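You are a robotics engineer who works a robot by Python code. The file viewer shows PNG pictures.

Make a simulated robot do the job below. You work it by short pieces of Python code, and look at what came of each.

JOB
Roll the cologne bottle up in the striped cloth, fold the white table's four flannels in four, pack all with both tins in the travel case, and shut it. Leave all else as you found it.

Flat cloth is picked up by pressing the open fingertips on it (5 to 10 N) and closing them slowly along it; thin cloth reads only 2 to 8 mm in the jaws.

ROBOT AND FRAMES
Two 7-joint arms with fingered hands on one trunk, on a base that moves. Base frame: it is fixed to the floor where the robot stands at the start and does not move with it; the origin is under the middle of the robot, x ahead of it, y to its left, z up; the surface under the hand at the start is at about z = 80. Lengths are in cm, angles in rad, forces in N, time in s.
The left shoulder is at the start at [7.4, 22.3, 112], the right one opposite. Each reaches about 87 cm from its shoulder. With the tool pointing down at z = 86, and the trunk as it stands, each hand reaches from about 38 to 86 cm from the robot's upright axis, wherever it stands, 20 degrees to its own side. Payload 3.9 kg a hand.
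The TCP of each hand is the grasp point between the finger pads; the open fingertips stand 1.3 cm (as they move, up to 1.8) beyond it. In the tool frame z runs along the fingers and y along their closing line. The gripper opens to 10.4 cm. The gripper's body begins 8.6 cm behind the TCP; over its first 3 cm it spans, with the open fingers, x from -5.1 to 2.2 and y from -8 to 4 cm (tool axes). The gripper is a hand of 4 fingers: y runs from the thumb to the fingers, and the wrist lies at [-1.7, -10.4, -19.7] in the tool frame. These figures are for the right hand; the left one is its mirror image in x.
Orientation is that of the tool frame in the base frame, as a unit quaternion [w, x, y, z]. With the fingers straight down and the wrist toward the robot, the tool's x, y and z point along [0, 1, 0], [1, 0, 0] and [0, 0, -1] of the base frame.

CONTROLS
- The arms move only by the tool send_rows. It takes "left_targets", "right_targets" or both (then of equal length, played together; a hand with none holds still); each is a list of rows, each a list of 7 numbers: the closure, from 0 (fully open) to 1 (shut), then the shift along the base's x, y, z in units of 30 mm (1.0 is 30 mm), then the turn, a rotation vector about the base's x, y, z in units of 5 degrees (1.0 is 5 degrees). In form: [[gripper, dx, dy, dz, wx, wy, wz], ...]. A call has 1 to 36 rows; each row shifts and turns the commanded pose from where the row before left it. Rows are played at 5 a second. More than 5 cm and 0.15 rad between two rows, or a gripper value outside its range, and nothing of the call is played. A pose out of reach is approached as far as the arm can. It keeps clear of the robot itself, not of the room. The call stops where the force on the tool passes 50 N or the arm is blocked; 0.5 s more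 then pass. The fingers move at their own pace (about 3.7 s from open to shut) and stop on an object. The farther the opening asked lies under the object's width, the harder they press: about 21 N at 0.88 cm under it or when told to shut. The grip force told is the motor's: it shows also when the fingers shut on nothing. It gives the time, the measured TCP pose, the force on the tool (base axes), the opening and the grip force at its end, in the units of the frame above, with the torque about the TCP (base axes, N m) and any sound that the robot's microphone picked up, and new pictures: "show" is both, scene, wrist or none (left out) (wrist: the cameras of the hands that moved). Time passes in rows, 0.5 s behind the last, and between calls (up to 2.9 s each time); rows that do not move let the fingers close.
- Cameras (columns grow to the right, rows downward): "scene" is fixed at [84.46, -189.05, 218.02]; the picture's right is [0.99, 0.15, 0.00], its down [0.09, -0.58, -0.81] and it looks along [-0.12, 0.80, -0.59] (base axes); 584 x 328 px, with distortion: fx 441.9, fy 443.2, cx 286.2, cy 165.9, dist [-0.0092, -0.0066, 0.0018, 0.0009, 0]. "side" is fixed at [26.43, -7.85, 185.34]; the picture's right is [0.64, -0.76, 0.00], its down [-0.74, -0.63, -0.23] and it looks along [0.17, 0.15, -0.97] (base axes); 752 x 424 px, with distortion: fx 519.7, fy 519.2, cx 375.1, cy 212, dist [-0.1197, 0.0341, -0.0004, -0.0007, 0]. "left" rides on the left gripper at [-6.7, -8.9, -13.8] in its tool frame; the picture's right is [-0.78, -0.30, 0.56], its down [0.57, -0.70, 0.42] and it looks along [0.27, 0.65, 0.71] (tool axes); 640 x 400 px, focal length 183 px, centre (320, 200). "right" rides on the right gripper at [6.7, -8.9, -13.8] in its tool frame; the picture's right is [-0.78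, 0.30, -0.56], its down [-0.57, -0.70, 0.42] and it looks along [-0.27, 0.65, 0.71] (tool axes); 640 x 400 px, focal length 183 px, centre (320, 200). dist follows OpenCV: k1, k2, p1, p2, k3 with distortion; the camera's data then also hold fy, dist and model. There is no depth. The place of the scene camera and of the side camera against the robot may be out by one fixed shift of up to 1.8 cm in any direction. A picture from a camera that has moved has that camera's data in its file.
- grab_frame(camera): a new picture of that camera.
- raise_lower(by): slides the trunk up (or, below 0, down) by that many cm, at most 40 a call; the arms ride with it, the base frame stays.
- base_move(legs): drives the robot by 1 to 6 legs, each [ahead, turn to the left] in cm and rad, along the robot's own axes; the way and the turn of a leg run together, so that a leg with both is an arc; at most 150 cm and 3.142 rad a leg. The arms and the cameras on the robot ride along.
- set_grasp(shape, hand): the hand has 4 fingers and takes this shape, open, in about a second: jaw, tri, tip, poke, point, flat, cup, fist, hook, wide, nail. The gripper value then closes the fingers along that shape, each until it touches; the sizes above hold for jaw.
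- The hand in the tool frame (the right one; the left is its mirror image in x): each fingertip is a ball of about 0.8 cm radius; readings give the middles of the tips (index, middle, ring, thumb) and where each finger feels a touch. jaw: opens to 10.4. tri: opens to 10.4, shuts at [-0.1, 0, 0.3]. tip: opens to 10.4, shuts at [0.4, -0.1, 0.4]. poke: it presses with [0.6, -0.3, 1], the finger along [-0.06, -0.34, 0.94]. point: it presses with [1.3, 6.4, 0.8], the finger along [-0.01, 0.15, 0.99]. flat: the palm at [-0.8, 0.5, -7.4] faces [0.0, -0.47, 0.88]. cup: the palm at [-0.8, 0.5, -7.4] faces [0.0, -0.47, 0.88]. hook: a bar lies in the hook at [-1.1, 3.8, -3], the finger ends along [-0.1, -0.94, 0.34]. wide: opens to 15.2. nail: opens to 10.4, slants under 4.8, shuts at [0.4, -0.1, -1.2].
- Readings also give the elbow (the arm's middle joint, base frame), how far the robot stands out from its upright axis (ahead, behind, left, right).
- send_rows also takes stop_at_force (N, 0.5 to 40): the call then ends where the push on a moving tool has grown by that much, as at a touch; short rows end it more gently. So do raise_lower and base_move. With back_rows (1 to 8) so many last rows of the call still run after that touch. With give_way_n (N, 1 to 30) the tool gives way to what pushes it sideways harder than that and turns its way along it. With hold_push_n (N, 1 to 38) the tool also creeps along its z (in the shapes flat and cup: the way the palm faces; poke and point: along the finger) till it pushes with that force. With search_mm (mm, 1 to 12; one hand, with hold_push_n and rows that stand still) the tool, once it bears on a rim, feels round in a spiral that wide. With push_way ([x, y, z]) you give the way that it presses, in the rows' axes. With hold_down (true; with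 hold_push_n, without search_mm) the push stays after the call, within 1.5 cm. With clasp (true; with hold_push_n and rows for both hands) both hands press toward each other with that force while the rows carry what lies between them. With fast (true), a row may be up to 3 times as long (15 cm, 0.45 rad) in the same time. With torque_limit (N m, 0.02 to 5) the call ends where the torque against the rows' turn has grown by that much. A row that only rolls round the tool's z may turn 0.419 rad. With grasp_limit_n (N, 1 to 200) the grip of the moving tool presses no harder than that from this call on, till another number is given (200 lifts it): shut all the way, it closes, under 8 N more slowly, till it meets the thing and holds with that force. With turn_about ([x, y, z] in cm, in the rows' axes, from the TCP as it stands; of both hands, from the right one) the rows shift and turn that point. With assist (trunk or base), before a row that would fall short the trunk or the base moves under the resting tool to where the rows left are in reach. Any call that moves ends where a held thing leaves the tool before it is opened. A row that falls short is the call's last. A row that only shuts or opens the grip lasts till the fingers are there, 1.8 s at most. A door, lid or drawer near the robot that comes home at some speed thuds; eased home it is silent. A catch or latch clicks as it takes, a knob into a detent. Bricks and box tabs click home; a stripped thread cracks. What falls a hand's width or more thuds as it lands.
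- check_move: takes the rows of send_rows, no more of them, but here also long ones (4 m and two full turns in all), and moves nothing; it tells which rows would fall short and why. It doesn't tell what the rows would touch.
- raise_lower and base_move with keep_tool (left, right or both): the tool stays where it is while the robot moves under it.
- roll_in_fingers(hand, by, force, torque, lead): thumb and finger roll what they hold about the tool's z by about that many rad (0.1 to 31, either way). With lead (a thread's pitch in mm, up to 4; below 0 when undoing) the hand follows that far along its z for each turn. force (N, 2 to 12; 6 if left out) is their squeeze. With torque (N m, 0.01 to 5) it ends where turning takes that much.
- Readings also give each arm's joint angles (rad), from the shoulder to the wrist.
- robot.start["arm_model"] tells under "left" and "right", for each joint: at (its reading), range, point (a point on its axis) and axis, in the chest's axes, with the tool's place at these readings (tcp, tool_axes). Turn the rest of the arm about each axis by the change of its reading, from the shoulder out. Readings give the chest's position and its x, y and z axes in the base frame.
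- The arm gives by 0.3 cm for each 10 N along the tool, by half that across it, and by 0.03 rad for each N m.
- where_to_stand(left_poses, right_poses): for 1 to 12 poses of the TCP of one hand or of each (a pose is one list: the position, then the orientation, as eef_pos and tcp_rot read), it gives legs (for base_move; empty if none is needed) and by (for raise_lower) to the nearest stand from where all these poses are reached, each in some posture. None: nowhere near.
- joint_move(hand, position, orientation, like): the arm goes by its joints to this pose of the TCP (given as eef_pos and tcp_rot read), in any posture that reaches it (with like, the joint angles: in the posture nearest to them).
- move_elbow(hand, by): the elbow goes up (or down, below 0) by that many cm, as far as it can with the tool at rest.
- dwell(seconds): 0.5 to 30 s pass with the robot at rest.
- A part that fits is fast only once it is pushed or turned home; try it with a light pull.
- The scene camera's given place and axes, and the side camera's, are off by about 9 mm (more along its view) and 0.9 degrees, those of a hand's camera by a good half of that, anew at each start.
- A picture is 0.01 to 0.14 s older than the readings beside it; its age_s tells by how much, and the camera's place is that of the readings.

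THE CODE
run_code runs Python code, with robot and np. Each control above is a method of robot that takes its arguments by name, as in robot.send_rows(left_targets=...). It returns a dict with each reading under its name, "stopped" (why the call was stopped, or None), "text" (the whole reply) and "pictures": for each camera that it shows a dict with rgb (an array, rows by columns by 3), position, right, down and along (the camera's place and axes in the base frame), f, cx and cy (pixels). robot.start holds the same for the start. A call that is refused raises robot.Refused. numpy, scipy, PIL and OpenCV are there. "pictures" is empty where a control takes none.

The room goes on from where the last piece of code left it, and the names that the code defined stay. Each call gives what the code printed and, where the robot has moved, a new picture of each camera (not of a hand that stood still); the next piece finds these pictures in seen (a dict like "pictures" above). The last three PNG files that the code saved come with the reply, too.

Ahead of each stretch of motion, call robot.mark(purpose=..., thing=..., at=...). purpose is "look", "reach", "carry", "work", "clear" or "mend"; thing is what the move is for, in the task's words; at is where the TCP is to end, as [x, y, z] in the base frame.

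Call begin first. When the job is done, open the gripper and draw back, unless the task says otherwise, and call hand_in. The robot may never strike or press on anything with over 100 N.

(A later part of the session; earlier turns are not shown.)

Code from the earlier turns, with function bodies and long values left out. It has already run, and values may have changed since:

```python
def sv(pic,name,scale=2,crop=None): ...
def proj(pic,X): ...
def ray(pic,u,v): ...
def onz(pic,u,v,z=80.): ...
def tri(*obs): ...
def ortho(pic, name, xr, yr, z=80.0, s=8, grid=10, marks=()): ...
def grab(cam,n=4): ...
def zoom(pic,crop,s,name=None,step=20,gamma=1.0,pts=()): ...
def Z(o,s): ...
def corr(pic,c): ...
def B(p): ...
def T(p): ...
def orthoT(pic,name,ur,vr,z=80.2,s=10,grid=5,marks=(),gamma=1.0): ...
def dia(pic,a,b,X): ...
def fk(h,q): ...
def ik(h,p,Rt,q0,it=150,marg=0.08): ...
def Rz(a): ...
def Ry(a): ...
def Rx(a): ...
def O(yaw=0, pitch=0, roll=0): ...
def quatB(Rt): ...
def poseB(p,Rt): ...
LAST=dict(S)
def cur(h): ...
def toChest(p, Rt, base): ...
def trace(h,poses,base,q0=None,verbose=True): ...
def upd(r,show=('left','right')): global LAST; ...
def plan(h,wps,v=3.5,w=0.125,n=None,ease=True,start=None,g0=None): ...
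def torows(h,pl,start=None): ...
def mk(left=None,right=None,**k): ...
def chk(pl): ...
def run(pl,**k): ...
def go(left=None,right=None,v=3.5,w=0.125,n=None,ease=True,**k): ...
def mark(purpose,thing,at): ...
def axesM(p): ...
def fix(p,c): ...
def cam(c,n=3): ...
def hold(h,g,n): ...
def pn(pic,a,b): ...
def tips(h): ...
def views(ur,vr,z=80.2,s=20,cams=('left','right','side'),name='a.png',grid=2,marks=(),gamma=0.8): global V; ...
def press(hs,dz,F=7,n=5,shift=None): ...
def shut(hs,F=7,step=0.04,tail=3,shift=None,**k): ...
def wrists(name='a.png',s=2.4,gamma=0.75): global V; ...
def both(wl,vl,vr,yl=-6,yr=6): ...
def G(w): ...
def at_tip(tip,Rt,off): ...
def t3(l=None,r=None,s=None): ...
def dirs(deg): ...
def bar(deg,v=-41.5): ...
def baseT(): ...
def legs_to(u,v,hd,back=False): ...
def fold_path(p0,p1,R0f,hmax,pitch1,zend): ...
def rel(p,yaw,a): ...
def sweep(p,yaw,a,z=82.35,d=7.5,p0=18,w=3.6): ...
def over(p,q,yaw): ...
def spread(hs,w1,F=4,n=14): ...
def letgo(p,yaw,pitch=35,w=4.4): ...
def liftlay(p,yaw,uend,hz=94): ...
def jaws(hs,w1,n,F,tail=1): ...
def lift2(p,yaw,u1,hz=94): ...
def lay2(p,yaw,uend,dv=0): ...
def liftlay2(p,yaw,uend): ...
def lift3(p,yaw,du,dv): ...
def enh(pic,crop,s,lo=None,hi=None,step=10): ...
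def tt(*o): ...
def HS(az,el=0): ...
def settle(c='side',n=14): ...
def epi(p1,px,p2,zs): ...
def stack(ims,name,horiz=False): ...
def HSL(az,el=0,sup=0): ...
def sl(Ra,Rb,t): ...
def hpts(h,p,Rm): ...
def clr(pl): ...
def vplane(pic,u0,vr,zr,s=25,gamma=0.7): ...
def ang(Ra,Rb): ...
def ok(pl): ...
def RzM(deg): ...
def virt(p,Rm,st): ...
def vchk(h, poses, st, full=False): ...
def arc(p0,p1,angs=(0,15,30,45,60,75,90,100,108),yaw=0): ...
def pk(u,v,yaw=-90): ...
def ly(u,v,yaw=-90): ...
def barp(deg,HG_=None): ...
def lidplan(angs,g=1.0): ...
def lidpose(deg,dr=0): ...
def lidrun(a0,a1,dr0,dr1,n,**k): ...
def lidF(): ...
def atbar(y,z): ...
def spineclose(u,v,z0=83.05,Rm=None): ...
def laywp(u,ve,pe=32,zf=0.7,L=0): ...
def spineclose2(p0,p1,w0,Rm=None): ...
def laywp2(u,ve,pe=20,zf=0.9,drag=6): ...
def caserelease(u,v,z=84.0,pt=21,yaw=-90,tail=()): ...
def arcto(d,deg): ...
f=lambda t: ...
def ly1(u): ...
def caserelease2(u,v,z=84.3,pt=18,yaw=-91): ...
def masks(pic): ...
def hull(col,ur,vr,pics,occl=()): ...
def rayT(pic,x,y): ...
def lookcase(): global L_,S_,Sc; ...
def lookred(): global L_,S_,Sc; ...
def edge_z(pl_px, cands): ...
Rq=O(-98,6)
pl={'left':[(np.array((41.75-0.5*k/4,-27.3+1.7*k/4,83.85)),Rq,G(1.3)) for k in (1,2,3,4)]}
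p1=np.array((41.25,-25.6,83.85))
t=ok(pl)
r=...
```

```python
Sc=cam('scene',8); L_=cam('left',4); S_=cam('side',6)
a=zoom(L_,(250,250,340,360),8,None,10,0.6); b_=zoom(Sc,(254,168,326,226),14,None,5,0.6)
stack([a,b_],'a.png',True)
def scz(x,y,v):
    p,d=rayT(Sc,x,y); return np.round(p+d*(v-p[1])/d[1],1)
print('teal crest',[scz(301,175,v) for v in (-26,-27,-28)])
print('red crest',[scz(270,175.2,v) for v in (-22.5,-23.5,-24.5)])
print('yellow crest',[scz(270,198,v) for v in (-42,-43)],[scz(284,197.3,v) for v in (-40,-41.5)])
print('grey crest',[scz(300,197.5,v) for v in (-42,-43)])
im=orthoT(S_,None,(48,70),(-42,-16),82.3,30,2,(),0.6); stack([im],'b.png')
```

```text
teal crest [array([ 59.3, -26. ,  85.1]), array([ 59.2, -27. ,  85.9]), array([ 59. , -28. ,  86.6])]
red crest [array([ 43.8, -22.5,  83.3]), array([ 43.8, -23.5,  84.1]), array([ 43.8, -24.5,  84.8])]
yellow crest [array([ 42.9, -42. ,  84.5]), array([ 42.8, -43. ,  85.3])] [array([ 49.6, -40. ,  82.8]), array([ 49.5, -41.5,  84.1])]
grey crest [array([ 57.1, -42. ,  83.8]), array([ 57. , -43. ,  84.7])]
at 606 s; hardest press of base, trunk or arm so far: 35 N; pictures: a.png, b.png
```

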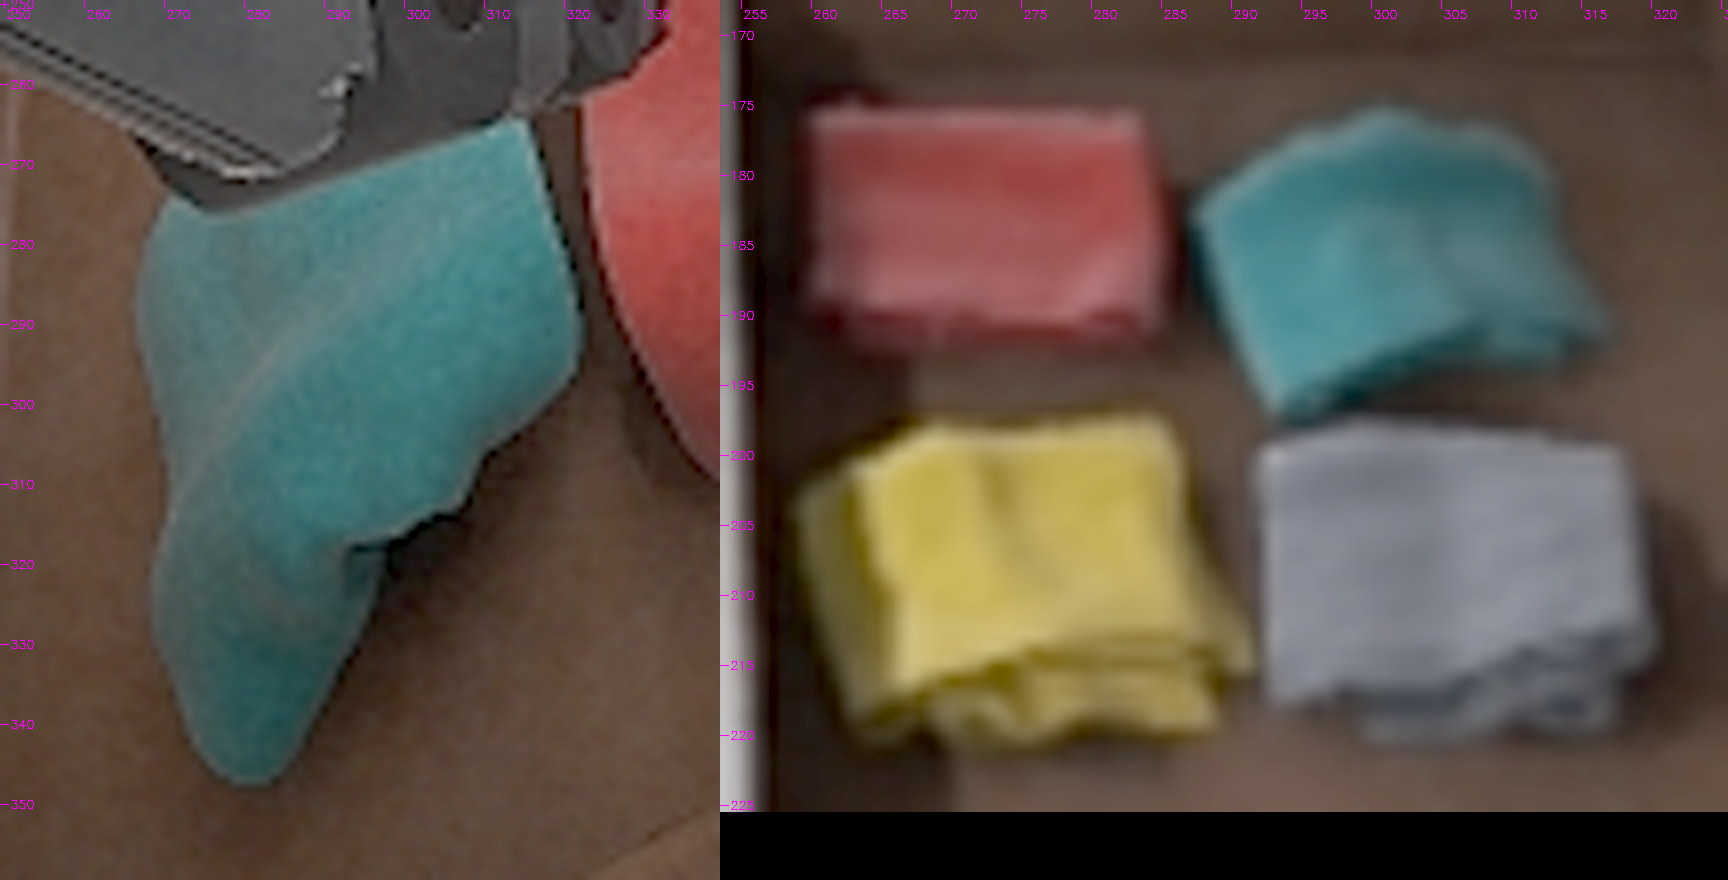

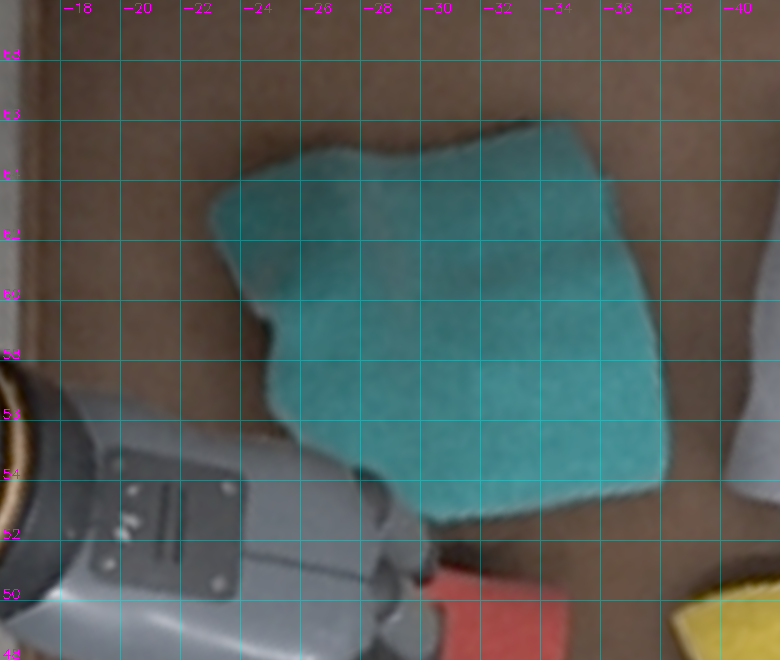

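```python
Rq=O(-85,7)
pl=mk(left=[((52,-28.5,94),O(-88,9),G(1.3)),((56.6,-31.2,88),Rq,G(1.3)),((56.9,-31.5,83.75),Rq,G(1.3))],v=2.6)
t=ok({'left':pl['left']+[(np.array((56.3,-29,83.8)),Rq,G(1.3))]}); print(len(pl['left']),t)
def lookteal():
    global L_,Sc,S_
    L_=cam('left'); Sc=cam('scene',5); S_=cam('side')
    im=orthoT(S_,None,(48,70),(-42,-16),82.3,30,2,(),0.6)
    b_=zoom(Sc,(280,164,324,208),15,None,5,0.6)
    stack([im,b_],'a.png',True)
    zoom(L_,(220,150,420,350),5,'b.png',20,0.6)
if 'every row' in t:
    mark('mend','teal flannel',(56.3,-29,83.8))
    r=run(pl); print(tips('left'),r.get('left_touch')); lookteal()
```

```text
11 every row is in reach
t 608.4 stopped: None
  left [ 56.92 -31.54  83.94] z [ 0.01 -0.12 -0.99] y [ 0.09 -0.99  0.12] F [-0.58  0.14  2.8 ] w 1.22 gf 0.1 elb [ 45.25  13.46 102.19]
   > left joints allow a turn about the tool's z of: [1.396, -0.349]
   > hardest press of base, trunk or arm so far: 35 N
[[ 56.26 -33.08  83.74]
 [ 58.12 -32.89  83.69]
 [ 60.18 -32.68  84.07]
 [ 56.79 -30.    83.49]] None
at 608 s; hardest press of base, trunk or arm so far: 35 N; pictures: scene, left, side, a.png, b.png
```

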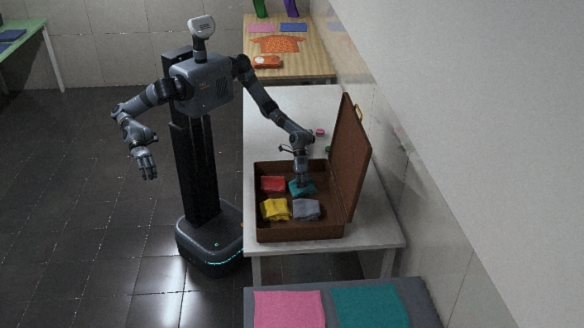

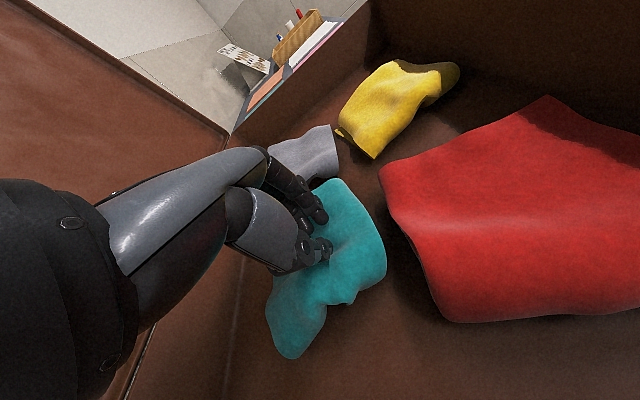

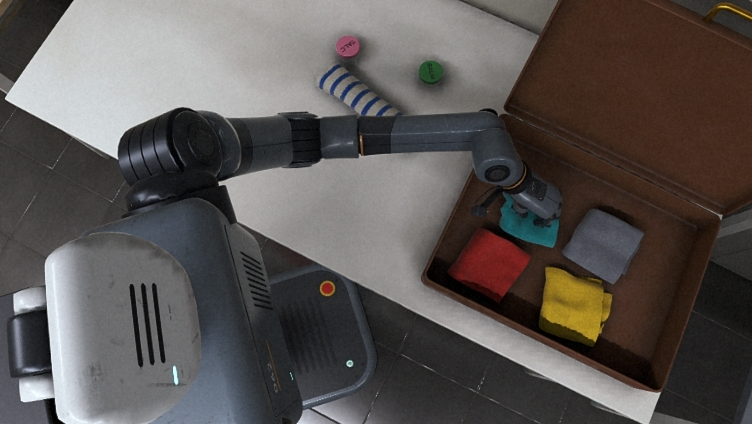

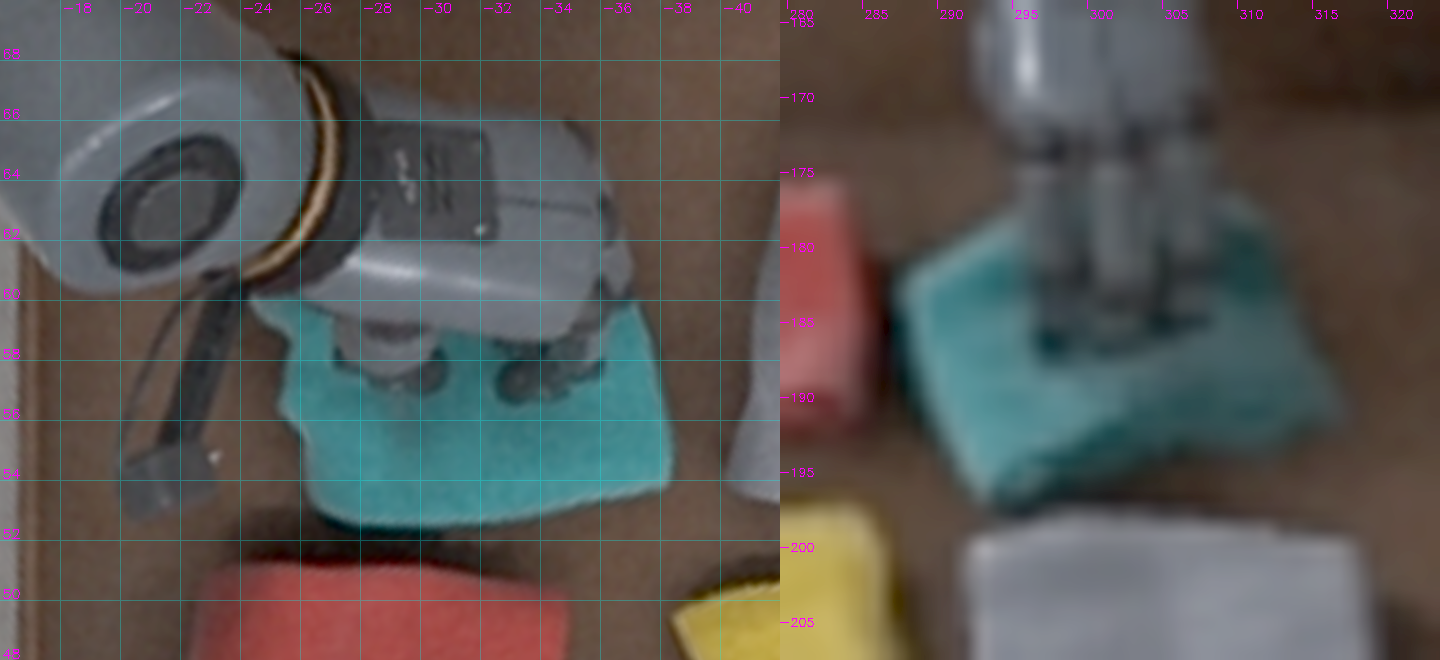

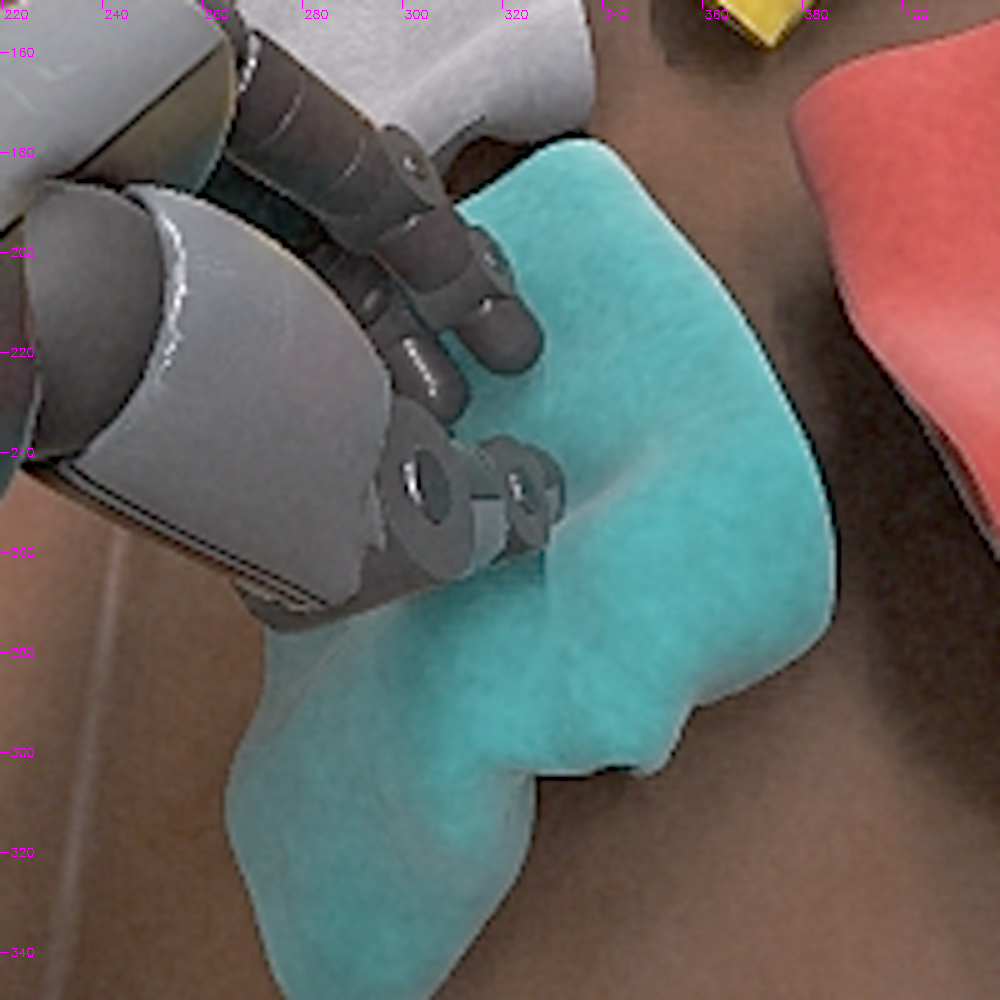

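```python
pl={'left':[(np.array((56.9-0.5*k/5,-31.5+2.0*k/5,83.85+0.3*min(k,3)/3)),Rq,G(1.3)) for k in (1,2,3,4,5)]}
r=run(pl); print(tips('left'),r.get('left_touch')); lookteal()
```

```text
t 609.8 stopped: None
  left [ 56.51 -29.51  83.98] z [ 0.01 -0.12 -0.99] y [ 0.09 -0.99  0.12] F [ 0.39 -2.25  1.7 ] w 1.15 gf 0.1 elb [ 44.9   15.54 101.6 ]
   > left joints allow a turn about the tool's z of: [1.571, -0.349]
   > hardest press of base, trunk or arm so far: 35 N
[[ 55.84 -31.05  83.78]
 [ 57.7  -30.87  83.74]
 [ 59.76 -30.68  84.11]
 [ 56.35 -28.14  83.54]] None
at 610 s; hardest press of base, trunk or arm so far: 35 N; pictures: scene, left, side, a.png, b.png
```

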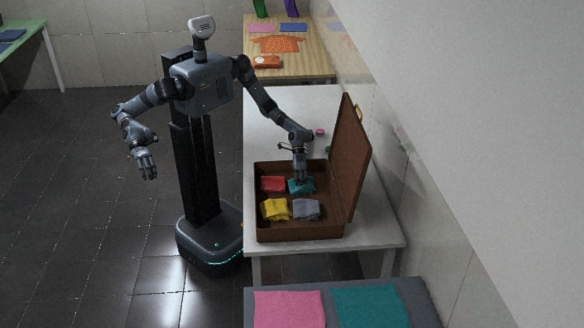

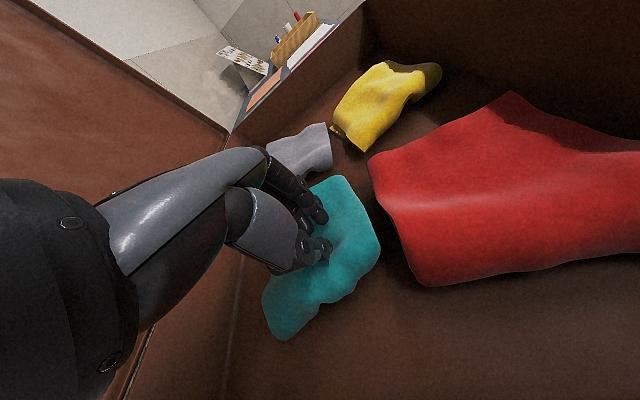

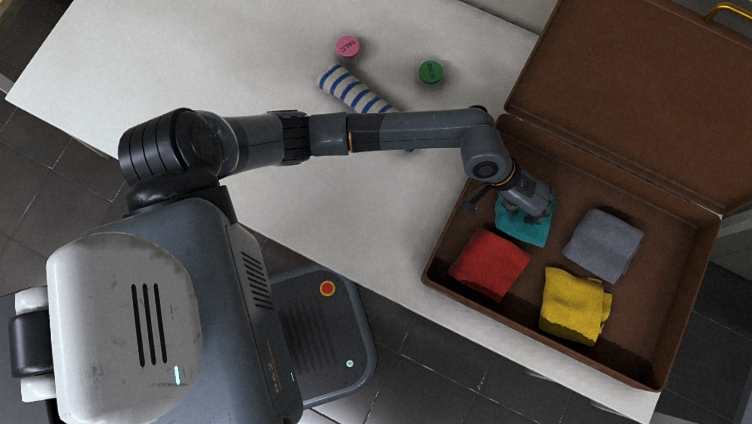

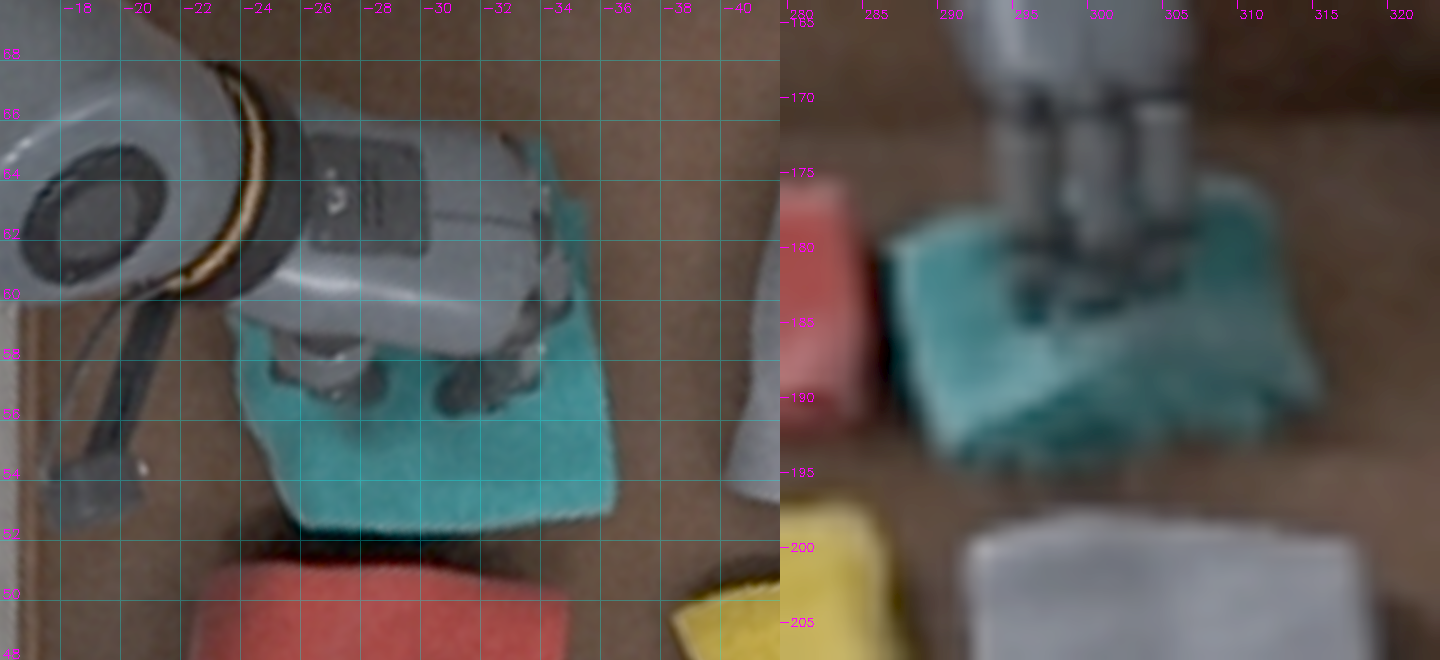

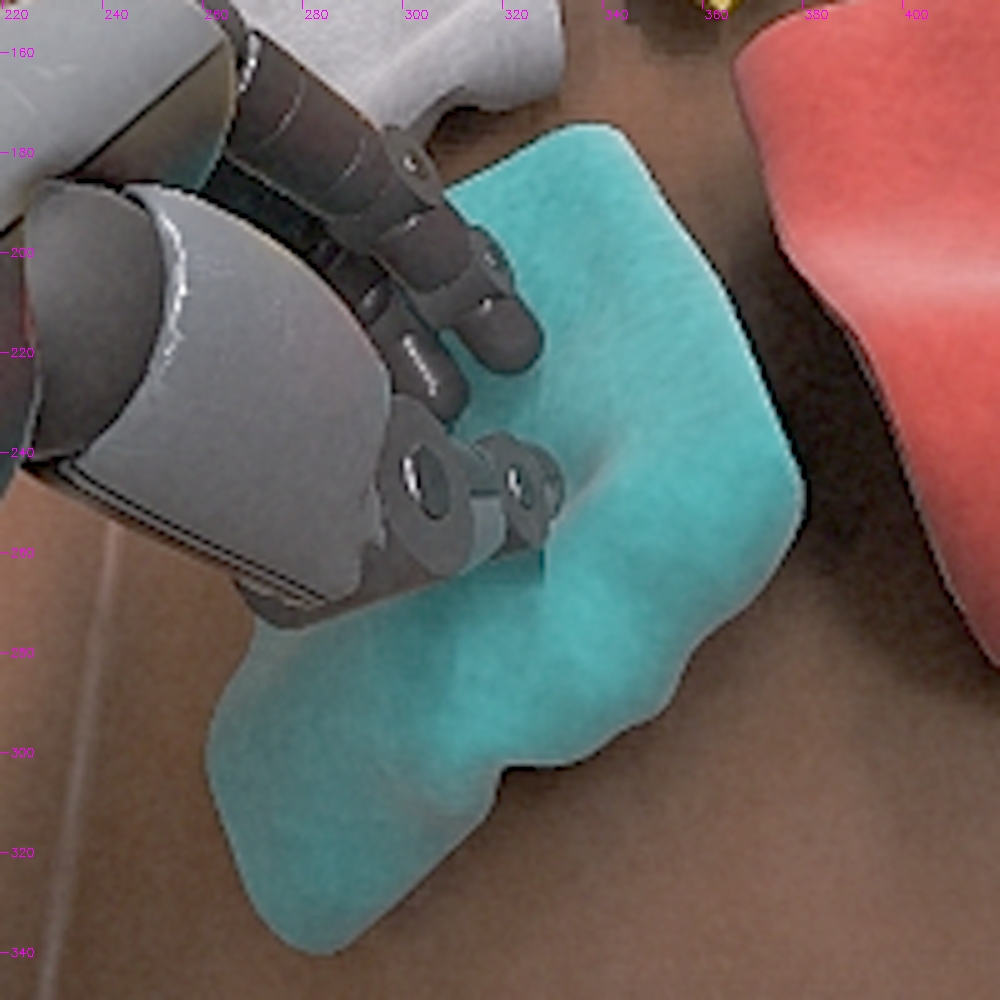

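```python
import time
print(LAST['text'][-1500:] if False else [l for l in LAST['text'].split('\n') if 'stands out' in l or 'trunk' in l])
tasks=dict(
 roll=[((58,0,100),O(-12,18)),((64.4,10,83.3),O(-12,18)),((62,8,97),O(-14,18)),((54,-28,99),O(-55,16)),((52,-60.3,96),O(-90,15)),((52,-60.3,83.8),O(-90,15)),((52,-59,98),O(-88,15))],
 tins=[((60,-20,100),O(-10,18)),((77.9,0.7,92),O(0,20)),((77.9,0.7,82),O(0,20)),((72,0,95),O(0,18)),((66.5,-20.4,95),O(0,15)),((66.5,-20.4,82.6),O(0,15)),((64,-20,96),O(0,15)),((75.3,19.9,92),O(15,22)),((75.3,19.9,82),O(15,22)),((70,15,96),O(10,20)),((55,-20.5,96),O(0,12)),((55,-20.5,82.6),O(0,12))],
 lid=[((55,-35,110),O(0,35)),((68,-40.6,132),O(0,47))]+[lidpose(a) for a in (98,85,70,55,40,25,12,0)]+[((24,-40.6,93),O(0,58))])
t0=time.time()
for d,deg in ((0,25),(0,35),(0,45),(0,52),(-5,35),(-5,45),(-5,52),(-9,45),(-9,52)):
    st=arcto(d,deg); print(d,deg,np.round(st,1))
    for k,ps in tasks.items():
        print('    ',k,vchk('right',ps,st)[:140])
print(time.time()-t0)
```

```text
['trunk travel left (down, up): [-71.6, 22.4]', 'stands out: [67.0, 24.0, 38.0, 60.0]', 'hardest press of base, trunk or arm so far: 35 N']
0 25 [  8.8   8.4 -20.8 126.4]
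     roll right hand would fall short: row 1, 2, 3, 4, 5, 6, 7 (row 1: joint 1, 4 at its end (1 is at the shoulder); short by 58.1 cm and 0.559 rad; a
     tins right hand would fall short: row 2, 3, 4, 8, 9, 10, 11 (row 2: the arm would meet the other arm; short by 6.1 cm and 0.035 rad; another post
     lid every row is in reach
0 35 [  8.8   8.4 -10.8 126.4]
     roll right hand would fall short: row 1, 2, 3, 4, 5, 6, 7 (row 1: joint 1, 4 at its end (1 is at the shoulder); short by 49.3 cm and 0.419 rad; a
     tins right hand would fall short: row 8, 9, 10, 11 (row 8: the arm would meet the other arm; short by 10.6 cm and 0.087 rad; another posture of t
     lid every row is in reach
0 45 [  8.8   8.4  -0.8 126.4]
     roll right hand would fall short: row 1, 2, 3, 4, 6, 7 (row 1: joint 1, 4 at its end (1 is at the shoulder); short by 39.9 cm and 0.314 rad; anot
     tins right hand would fall short: row 8, 9, 10 (row 8: the arm would meet the other arm; short by 2.6 cm and 0.017 rad; another posture of the ar
     lid every row is in reach
0 52 [  8.8   8.4   6.2 126.4]
     roll right hand would fall short: row 1, 2, 3, 4 (row 1: joint 1, 4 at its end (1 is at the shoulder); short by 34.0 cm and 0.279 rad; another po
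     tins every row is in reach
     lid every row is in reach
-5 35 [  4.5  10.7 -10.8 126.4]
     roll right hand would fall short: row 1, 2, 3, 4, 5, 6, 7 (row 1: joint 1, 4 at its end (1 is at the shoulder); short by 46.1 cm and 0.384 rad; a
     tins right hand would fall short: row 8, 9, 10 (row 8: the arm would meet the other arm; short by 10.6 cm and 0.087 rad; another posture of the a
     lid every row is in reach
-5 45 [  4.4  10.3  -0.8 126.4]
     roll right hand would fall short: row 1, 2, 3, 4, 5, 6, 7 (row 1: joint 1, 4 at its end (1 is at the shoulder); short by 34.7 cm and 0.279 rad; a
     tins right hand would fall short: row 8, 9, 10 (row 8: the arm would meet the other arm; short by 1.6 cm and 0.017 rad; another posture of the ar
     lid every row is in reach
-5 52 [  4.3  10.    6.2 126.4]
     roll right hand would fall short: row 1, 2, 3, 4, 5, 6, 7 (row 1: joint 1, 4 at its end (1 is at the shoulder); short by 25.4 cm and 0.209 rad; a
     tins every row is in reach
     lid every row is in reach
-9 45 [  0.8  11.9  -0.8 126.4]
     roll right hand would fall short: row 1, 2, 3, 4, 5, 6, 7 (row 1: joint 1, 2 at its end (1 is at the shoulder); short by 9.4 cm and 0.07 rad; ano
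     tins right hand would fall short: row 9 (row 9: the arm would meet the other arm; short by 1.6 cm and 0.0 rad; another posture of the arm reaches
     lid every row is in reach
-9 52 [  0.7  11.4   6.2 126.4]
     roll every row is in reach
     tins every row is in reach
     lid every row is in reach
16.036700010299683
at 610 s; hardest press of base, trunk or arm so far: 35 N; pictures: scene, side
```

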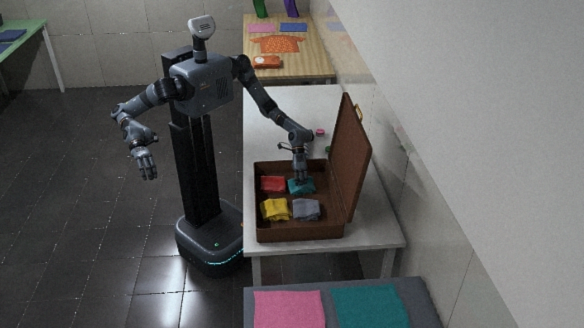

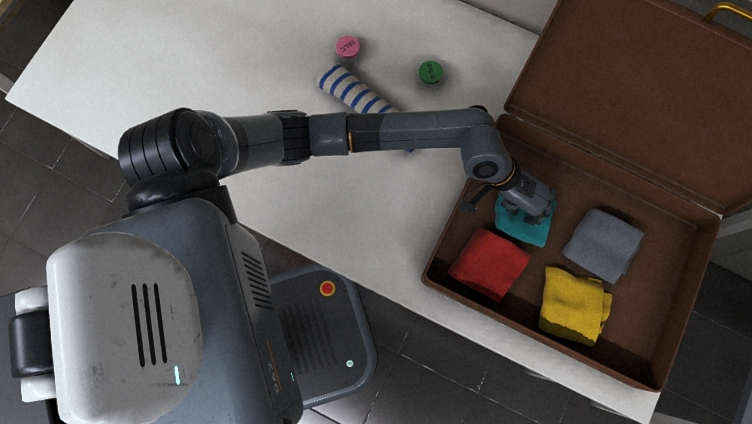

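```python
pR,RR_=cur('right'); print(pR,RR_.round(2),LAST['right_joint angles'])
tasks['roll']=[((55,-25,102),O(-12,18))]+tasks['roll']
for d,deg in ((0,48),(-5,48),(-7,50),(-9,52)):
    st=arcto(d,deg); print(d,deg,np.round(st,1))
    b=baseT(); D=RzM(st[2]-b[2]); pp=D@(pR-np.array([b[0],b[1],0]))+np.array([st[0],st[1],0]); print('  parked right lands at',pp.round(1),(D@RR_)[:,1].round(2),(D@RR_)[:,2].round(2))
    print('    ',vchk('right',tasks['roll'],st)[:140])
    if d in (-5,-9): _=trace('right',tasks['roll']+tasks['tins'],st)
```

```text
[ -5.6  -54.98 110.09] [[ 0.92  0.3   0.24]
 [ 0.38 -0.73 -0.57]
 [-0.    0.62 -0.79]] [-0.942, 0.52, 0.686, 2.48, 0.511, -0.48, 0.459]
0 48 [  8.8   8.4   2.2 126.4]
  parked right lands at [ 46.3 -44.7 110.1] [ 0.74 -0.26  0.62] [ 0.58 -0.21 -0.79]
     right hand would fall short: row 2, 3, 4, 5, 7, 8 (row 2: joint 1, 2 at its end (1 is at the shoulder); short by 7.5 cm and 0.0 rad; another
-5 48 [  4.3  10.2   2.2 126.4]
  parked right lands at [ 41.8 -42.9 110.1] [ 0.74 -0.26  0.62] [ 0.58 -0.21 -0.79]
     every row is in reach
right [ 55 -25 102] e0.000 [-1.06  1.84  0.43  2.29  0.03 -0.73  1.9 ] elb [ 13.09 -39.78 133.83] wr [ 38.99 -23.32 117.47]
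right [ 58   0 100] e0.251 [-1.07  2.49  0.71  2.36  0.37 -1.04  2.32] elb [ 28.21 -30.39 140.49] wr [ 41.14  -5.03 120.21]
right [64.4 10.  83.3] e0.906 [-1.07  2.49  0.58  2.22  0.16 -0.82  2.58] elb [ 28.11 -30.65 140.24] wr [ 43.83  -9.05 117.87]
right [62  8 97] e0.555 [-1.07  2.49  0.78  2.3   0.43 -0.98  2.36] elb [ 28.24 -30.25 140.64] wr [ 43.36  -4.73 122.1 ]
right [ 54 -28  99] e0.000 [-1.05  2.36  0.43  2.27  0.65 -1.28  2.53] elb [ 25.32 -33.36 139.48] wr [ 43.76 -16.29 115.01]
right [ 52.  -60.3  96. ] e0.091 [-1.07  2.49 -0.04  1.61  1.17 -0.73  2.49] elb [ 27.14 -31.99 139.47] wr [ 48.66 -44.45 114.5 ]
right [ 52.  -60.3  83.8] e0.408 [-1.07  2.46 -0.1   1.72  0.89 -0.64  2.78] elb [ 26.39 -32.7  139.26] wr [ 45.04 -42.83 111.21]
right [ 52 -59  98] e0.021 [-1.07  2.49 -0.01  1.61  1.17 -0.77  2.44] elb [ 27.2  -31.93 139.49] wr [ 49.38 -43.75 114.79]
right [ 60 -20 100] e0.000 [-0.84  2.48  0.12  2.14 -0.07 -0.68  2.59] elb [ 25.88 -30.93 142.56] wr [ 43.94 -18.88 115.47]
right [77.9  0.7 92. ] e0.741 [-1.07  2.49  0.59  1.89  0.02 -0.53  2.5 ] elb [ 28.12 -30.64 140.25] wr [ 52.21 -14.87 120.76]
right [77.9  0.7 82. ] e0.970 [-1.07  2.49  0.48  1.98 -0.14 -0.69  2.68] elb [ 28.   -30.87 140.06] wr [ 48.27 -15.08 116.76]
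right [72  0 95] e0.533 [-1.07  2.49  0.61  1.99  0.12 -0.58  2.38] elb [ 28.14 -30.59 140.3 ] wr [ 50.32 -12.6  120.38]
right [ 66.5 -20.4  95. ] e0.127 [-1.07  2.49  0.31  1.78 -0.39 -0.36  2.8 ] elb [ 27.78 -31.25 139.8 ] wr [ 49.73 -23.18 114.36]
right [ 66.5 -20.4  82.6] e0.478 [-1.07  2.49  0.23  1.83 -0.51 -0.45  2.92] elb [ 27.65 -31.43 139.7 ] wr [ 46.93 -24.21 112.01]
right [ 64 -20  96] e0.049 [-1.07  2.49  0.3   1.85 -0.36 -0.41  2.75] elb [ 27.76 -31.27 139.78] wr [ 48.29 -22.15 113.5 ]
right [75.3 19.9 92. ] e1.052 [-1.07  2.49  0.73  1.92 -0.08 -0.39  2.49] elb [ 28.22 -30.35 140.53] wr [ 51.56 -10.63 124.05]
right [75.3 19.9 82. ] e1.261 [-1.07  2.49  0.65  1.92 -0.24 -0.39  2.65] elb [ 28.17 -30.51 140.37] wr [ 50.54 -12.01 121.49]
right [70 15 96] e0.767 [-1.07  2.49  0.76  2.09  0.1  -0.61  2.34] elb [ 28.24 -30.29 140.59] wr [ 48.06  -7.45 123.36]
right [ 55.  -20.5  96. ] e0.000 [-1.01  2.2   0.22  2.14 -0.24 -0.52  2.34] elb [ 21.32 -36.3  138.04] wr [ 40.7  -22.18 113.05]
right [ 55.  -20.5  82.6] e0.297 [-1.07  2.49  0.1   2.   -0.58 -0.57  2.92] elb [ 27.41 -31.71 139.57] wr [ 40.04 -23.48 108.57]
-7 50 [  2.5  10.8   4.2 126.4]
  parked right lands at [ 41.8 -41.  110.1] [ 0.75 -0.24  0.62] [ 0.59 -0.18 -0.79]
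     every row is in reach
-9 52 [  0.7  11.4   6.2 126.4]
  parked right lands at [ 41.7 -39.1 110.1] [ 0.76 -0.21  0.62] [ 0.6  -0.16 -0.79]
     every row is in reach
right [ 55 -25 102] e0.000 [-0.56  1.45  0.08  2.26  0.21 -0.82  1.42] elb [  8.48 -39.01 123.71] wr [ 38.99 -23.32 117.47]
right [ 58   0 100] e0.000 [ 0.58  1.01 -1.02  2.2   0.03 -1.51  1.59] elb [ 27.65 -29.95 113.73] wr [ 41.99   1.68 115.47]
right [64.4 10.  83.3] e0.000 [ 0.7   0.52 -1.3   1.44 -0.15 -1.25  1.78] elb [ 31.56 -17.38 107.4 ] wr [48.39 11.68 98.77]
right [62  8 97] e0.000 [ 0.76  0.71 -1.15  1.89  0.01 -1.55  1.64] elb [ 32.72 -21.84 111.28] wr [ 46.06  10.24 112.47]
right [ 54 -28  99] e0.000 [ 0.06  1.39 -0.51  2.2   0.26 -1.61  1.92] elb [ 16.59 -37.66 119.92] wr [ 43.75 -16.3  115.02]
right [ 52.  -60.3  96. ] e0.000 [ 0.07  1.37 -0.39  1.34  0.49 -1.33  1.83] elb [ 16.96 -37.52 119.69] wr [ 50.32 -45.12 112.29]
right [ 52.  -60.3  83.8] e0.000 [ 0.2   1.09 -0.54  1.    0.3  -1.15  1.9 ] elb [ 19.75 -33.87 112.67] wr [ 50.32 -45.12 100.09]
right [ 52 -59  98] e0.000 [ 0.    1.42 -0.33  1.44  0.52 -1.36  1.83] elb [ 15.95 -38.05 121.18] wr [ 49.79 -43.89 114.29]
right [ 60 -20 100] e0.000 [ 0.    1.48 -0.47  2.16  0.18 -0.88  1.5 ] elb [ 15.8  -38.27 122.32] wr [ 43.94 -18.88 115.47]
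right [77.9  0.7 92. ] e0.000 [ 0.74  0.65 -0.96  1.29  0.04 -0.8   1.28] elb [ 32.86 -20.59 110.57] wr [ 61.36  -0.98 106.9 ]
right [77.9  0.7 82. ] e0.000 [ 0.7   0.47 -0.98  0.92 -0.21 -0.56  1.46] elb [ 31.97 -16.06 107.36] wr [61.36 -0.98 96.9 ]
right [72  0 95] e0.000 [ 0.63  0.79 -0.9   1.64  0.09 -0.98  1.25] elb [ 30.17 -25.02 110.79] wr [ 55.99  -1.68 110.47]
right [ 66.5 -20.4  95. ] e0.000 [ 0.28  1.33 -0.7   1.83  0.34 -0.64  1.2 ] elb [ 20.31 -36.29 118.8 ] wr [ 51.32 -22.08 111.29]
right [ 66.5 -20.4  82.6] e0.000 [ 0.22  1.01 -0.72  1.5   0.03 -0.47  1.24] elb [ 20.14 -32.27 110.42] wr [ 51.32 -22.08  98.89]
right [ 64 -20  96] e0.000 [ 0.2   1.4  -0.64  1.94  0.3  -0.65  1.27] elb [ 18.61 -37.23 120.33] wr [ 48.82 -21.68 112.29]
right [75.3 19.9 92. ] e0.000 [ 0.88  0.33 -1.07  1.1  -0.03 -0.73  1.25] elb [ 34.99 -10.74 109.91] wr [ 59.27  13.86 106.32]
right [75.3 19.9 82. ] e0.000 [ 0.85  0.14 -1.11  0.63 -0.34 -0.44  1.54] elb [ 33.15  -5.53 108.07] wr [59.27 13.86 96.32]
right [70 15 96] e0.000 [ 0.71  0.49 -0.94  1.54 -0.02 -1.03  1.16] elb [ 32.41 -16.6  108.02] wr [ 54.    10.47 110.9 ]
right [ 55.  -20.5  96. ] e0.000 [-0.32  1.4  -0.21  2.2   0.28 -0.72  1.21] elb [ 10.85 -38.57 120.76] wr [ 40.7  -22.18 113.06]
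right [ 55.  -20.5  82.6] e0.000 [-0.22  1.04 -0.46  1.87 -0.04 -0.57  1.16] elb [ 10.06 -34.45 110.53] wr [ 40.7  -22.18  99.66]
at 610 s; hardest press of base, trunk or arm so far: 35 N; pictures: scene, side
```

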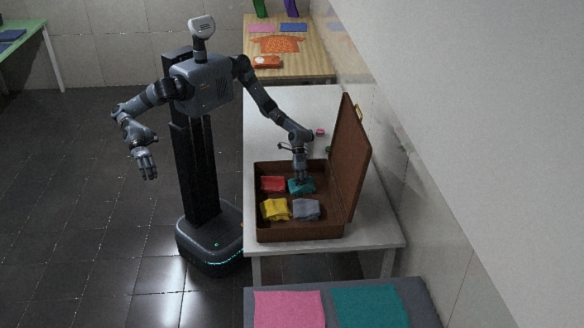

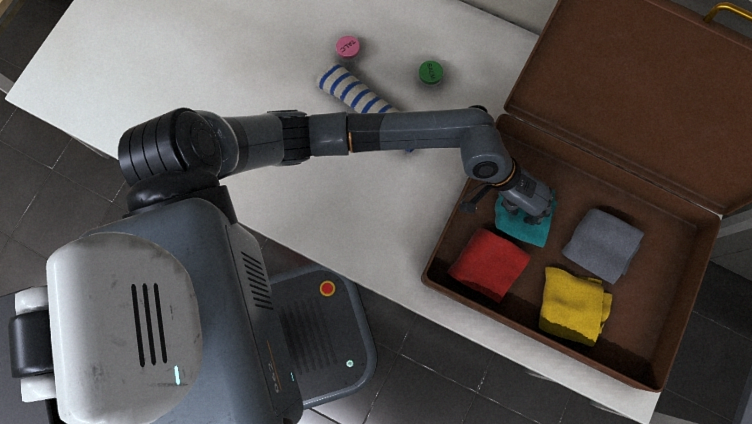

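```python
p1=cur('left')[0]
pl=mk(left=[(p1+[0,0,2.0],Rq,G(1.3)),(p1+[0,0.3,7.5],Rq,G(1.3)),((55,-22,98.5),O(-84,12),G(1.3)),((51,-3,103),O(-72,22),G(1.3)),((48,10,104),O(-62,28),G(1.3))],v=3.6)
t=ok(pl); print(len(pl['left']),t)
if 'every row' in t:
    mark('clear','teal flannel',(48,10,104))
    r=run(pl); settle('side',6)
    Sc=cam('scene',8); S_=cam('side',4)
    im=orthoT(S_,None,(34,76),(-68,-14),82,20,2,(),0.7)
    stack([im],'a.png'); zoom(Sc,(250,160,330,230),14,'b.png',5,0.6)
```

```text
17 left hand would fall short: row 14, 15, 16, 17 (row 14: joint 1, 4 at its end (1 is at the shoulder); short by 2.3 cm and 0.035 rad; the last pose is in reach with the trunk moved by 5.0 cm; with assist the robot looks for a place from which the rows are in reach)
at 610 s; hardest press of base, trunk or arm so far: 35 N; pictures: scene, side
```

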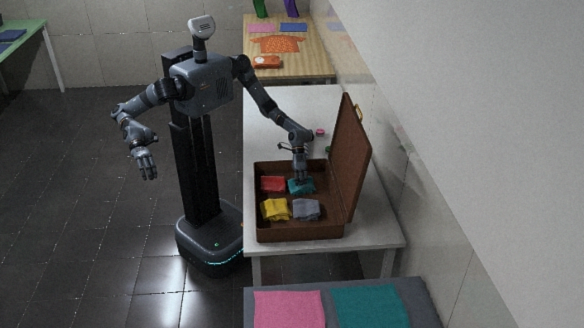

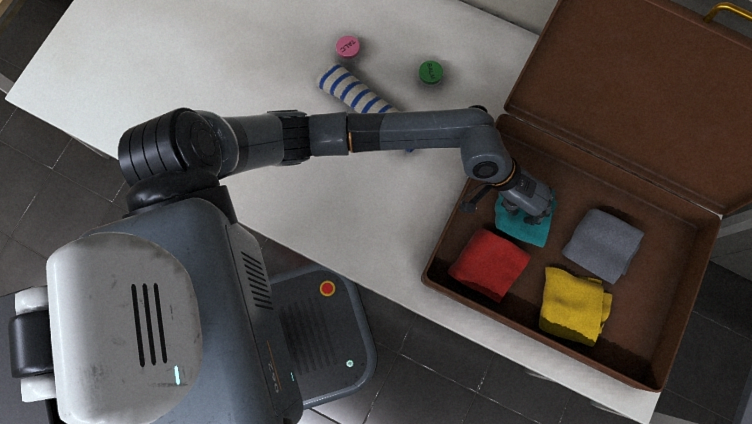

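```python
pl=mk(left=[(p1+[0,0,2.0],Rq,G(1.3)),(p1+[0,0.3,7.5],Rq,G(1.3)),((55.5,-22,98),O(-85,12),G(1.3)),((54,5,99.5),O(-82,22),G(1.3))],v=3.6)
t=ok(pl); print(len(pl['left']),t)
if 'every row' in t:
    mark('clear','teal flannel',(54,5,99.5))
    r=run(pl); settle('side',6)
    Sc=cam('scene',8); S_=cam('side',4)
    im=orthoT(S_,None,(34,76),(-68,-14),82,20,2,(),0.7)
    stack([im],'a.png'); zoom(Sc,(250,160,330,230),14,'b.png',5,0.6)
```

```text
15 every row is in reach
t 613.5 stopped: None
  left [53.97  5.14 99.47] z [ 0.06 -0.37 -0.93] y [ 0.13 -0.92  0.38] F [ 0.   -0.41 -0.2 ] w 1.15 gf 0.0 elb [ 25.48  41.42 107.69]
   > left joints allow a turn about the tool's z of: [4.014, -0.698]
   > hardest press of base, trunk or arm so far: 35 N
settle 0 5.5
at 614 s; hardest press of base, trunk or arm so far: 35 N; pictures: scene, left, side, a.png, b.png
```

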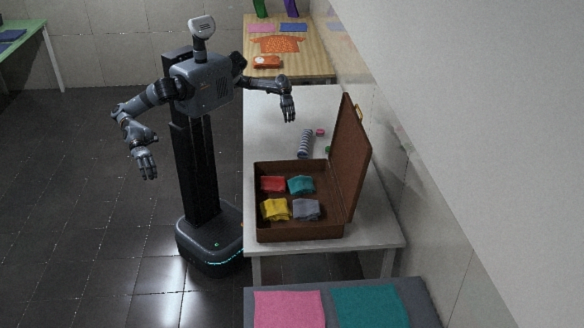

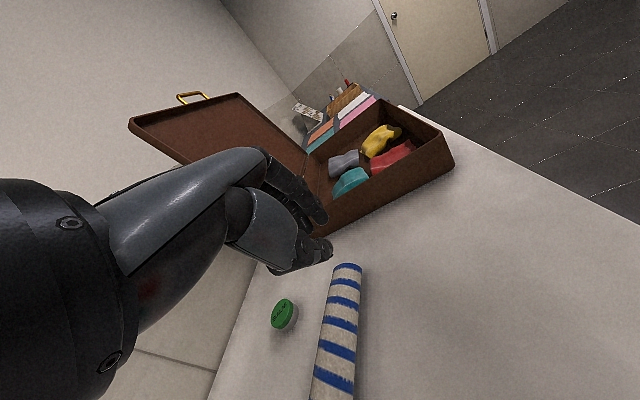

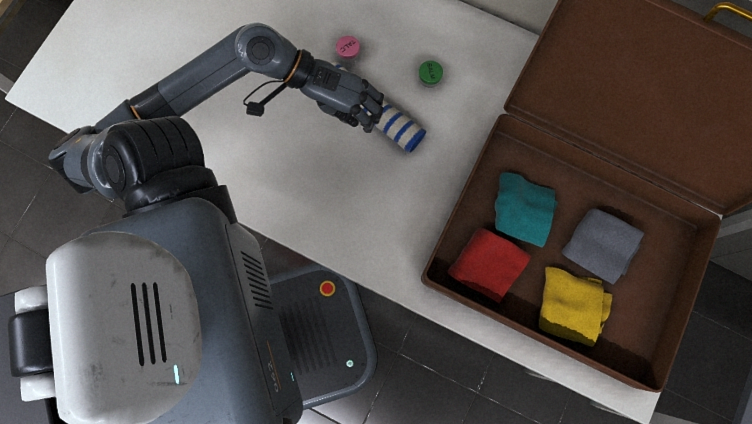

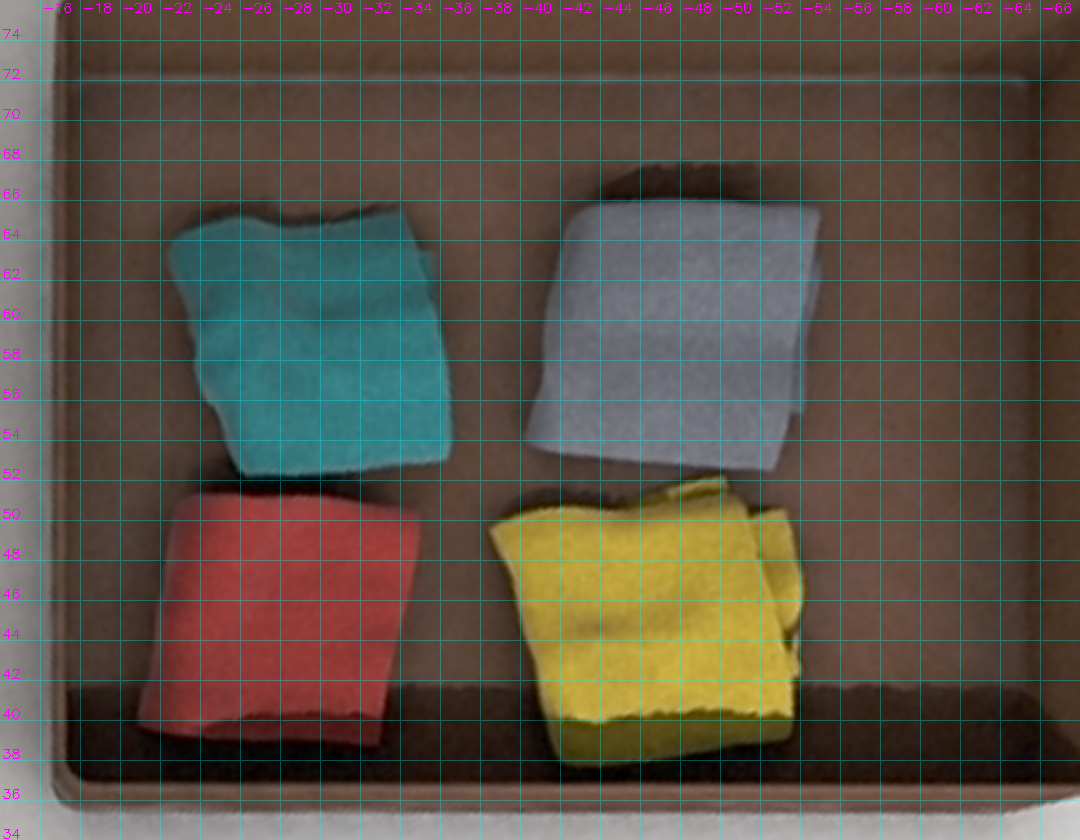

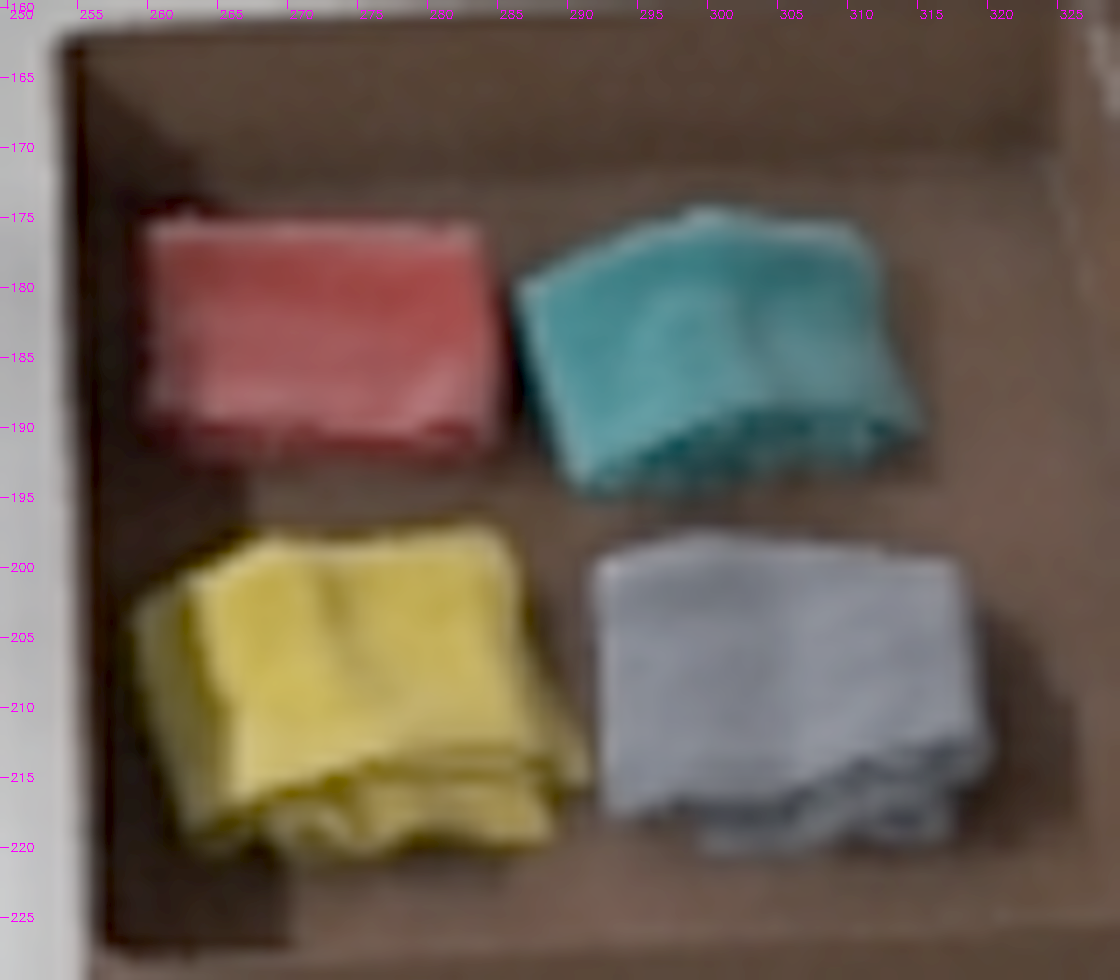

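```python
mark('reach','cologne bottle rolled in the striped cloth',(64.4,10,83.3))
r=upd(robot.base_move(legs=[[-9,float(np.radians(52))]]))
print(baseT())
S_=cam('side',4); R_=cam('right',3); Sc=cam('scene',4)
im=orthoT(S_,None,(54,86),(-10,30),83,28,2,(),0.8); stack([im],'a.png')
zoom(R_,(0,0,640,400),2.3,'b.png',40,0.75)
```

```text
t 616.5 stopped: None
  left [30.87 44.97 99.43] z [ 0.33 -0.18 -0.93] y [ 0.8  -0.46  0.37] F [ 0.05 -0.22  0.1 ] w 1.15 gf 0.1 elb [-15.32  44.86 107.7 ]
  right [ 41.72 -38.89 110.14] z [ 0.6  -0.16 -0.79] y [ 0.76 -0.21  0.62] F [ 0.19 -0.05  0.  ] w 3.87 gf 0.1 elb [-11.29 -25.37 112.17]
   > hardest press of base, trunk or arm so far: 35 N
(0.588882888345936, 11.40399127252443, 6.384860489428631, 126.35)
at 616 s; hardest press of base, trunk or arm so far: 35 N; pictures: scene, right, left, side, a.png, b.png
```

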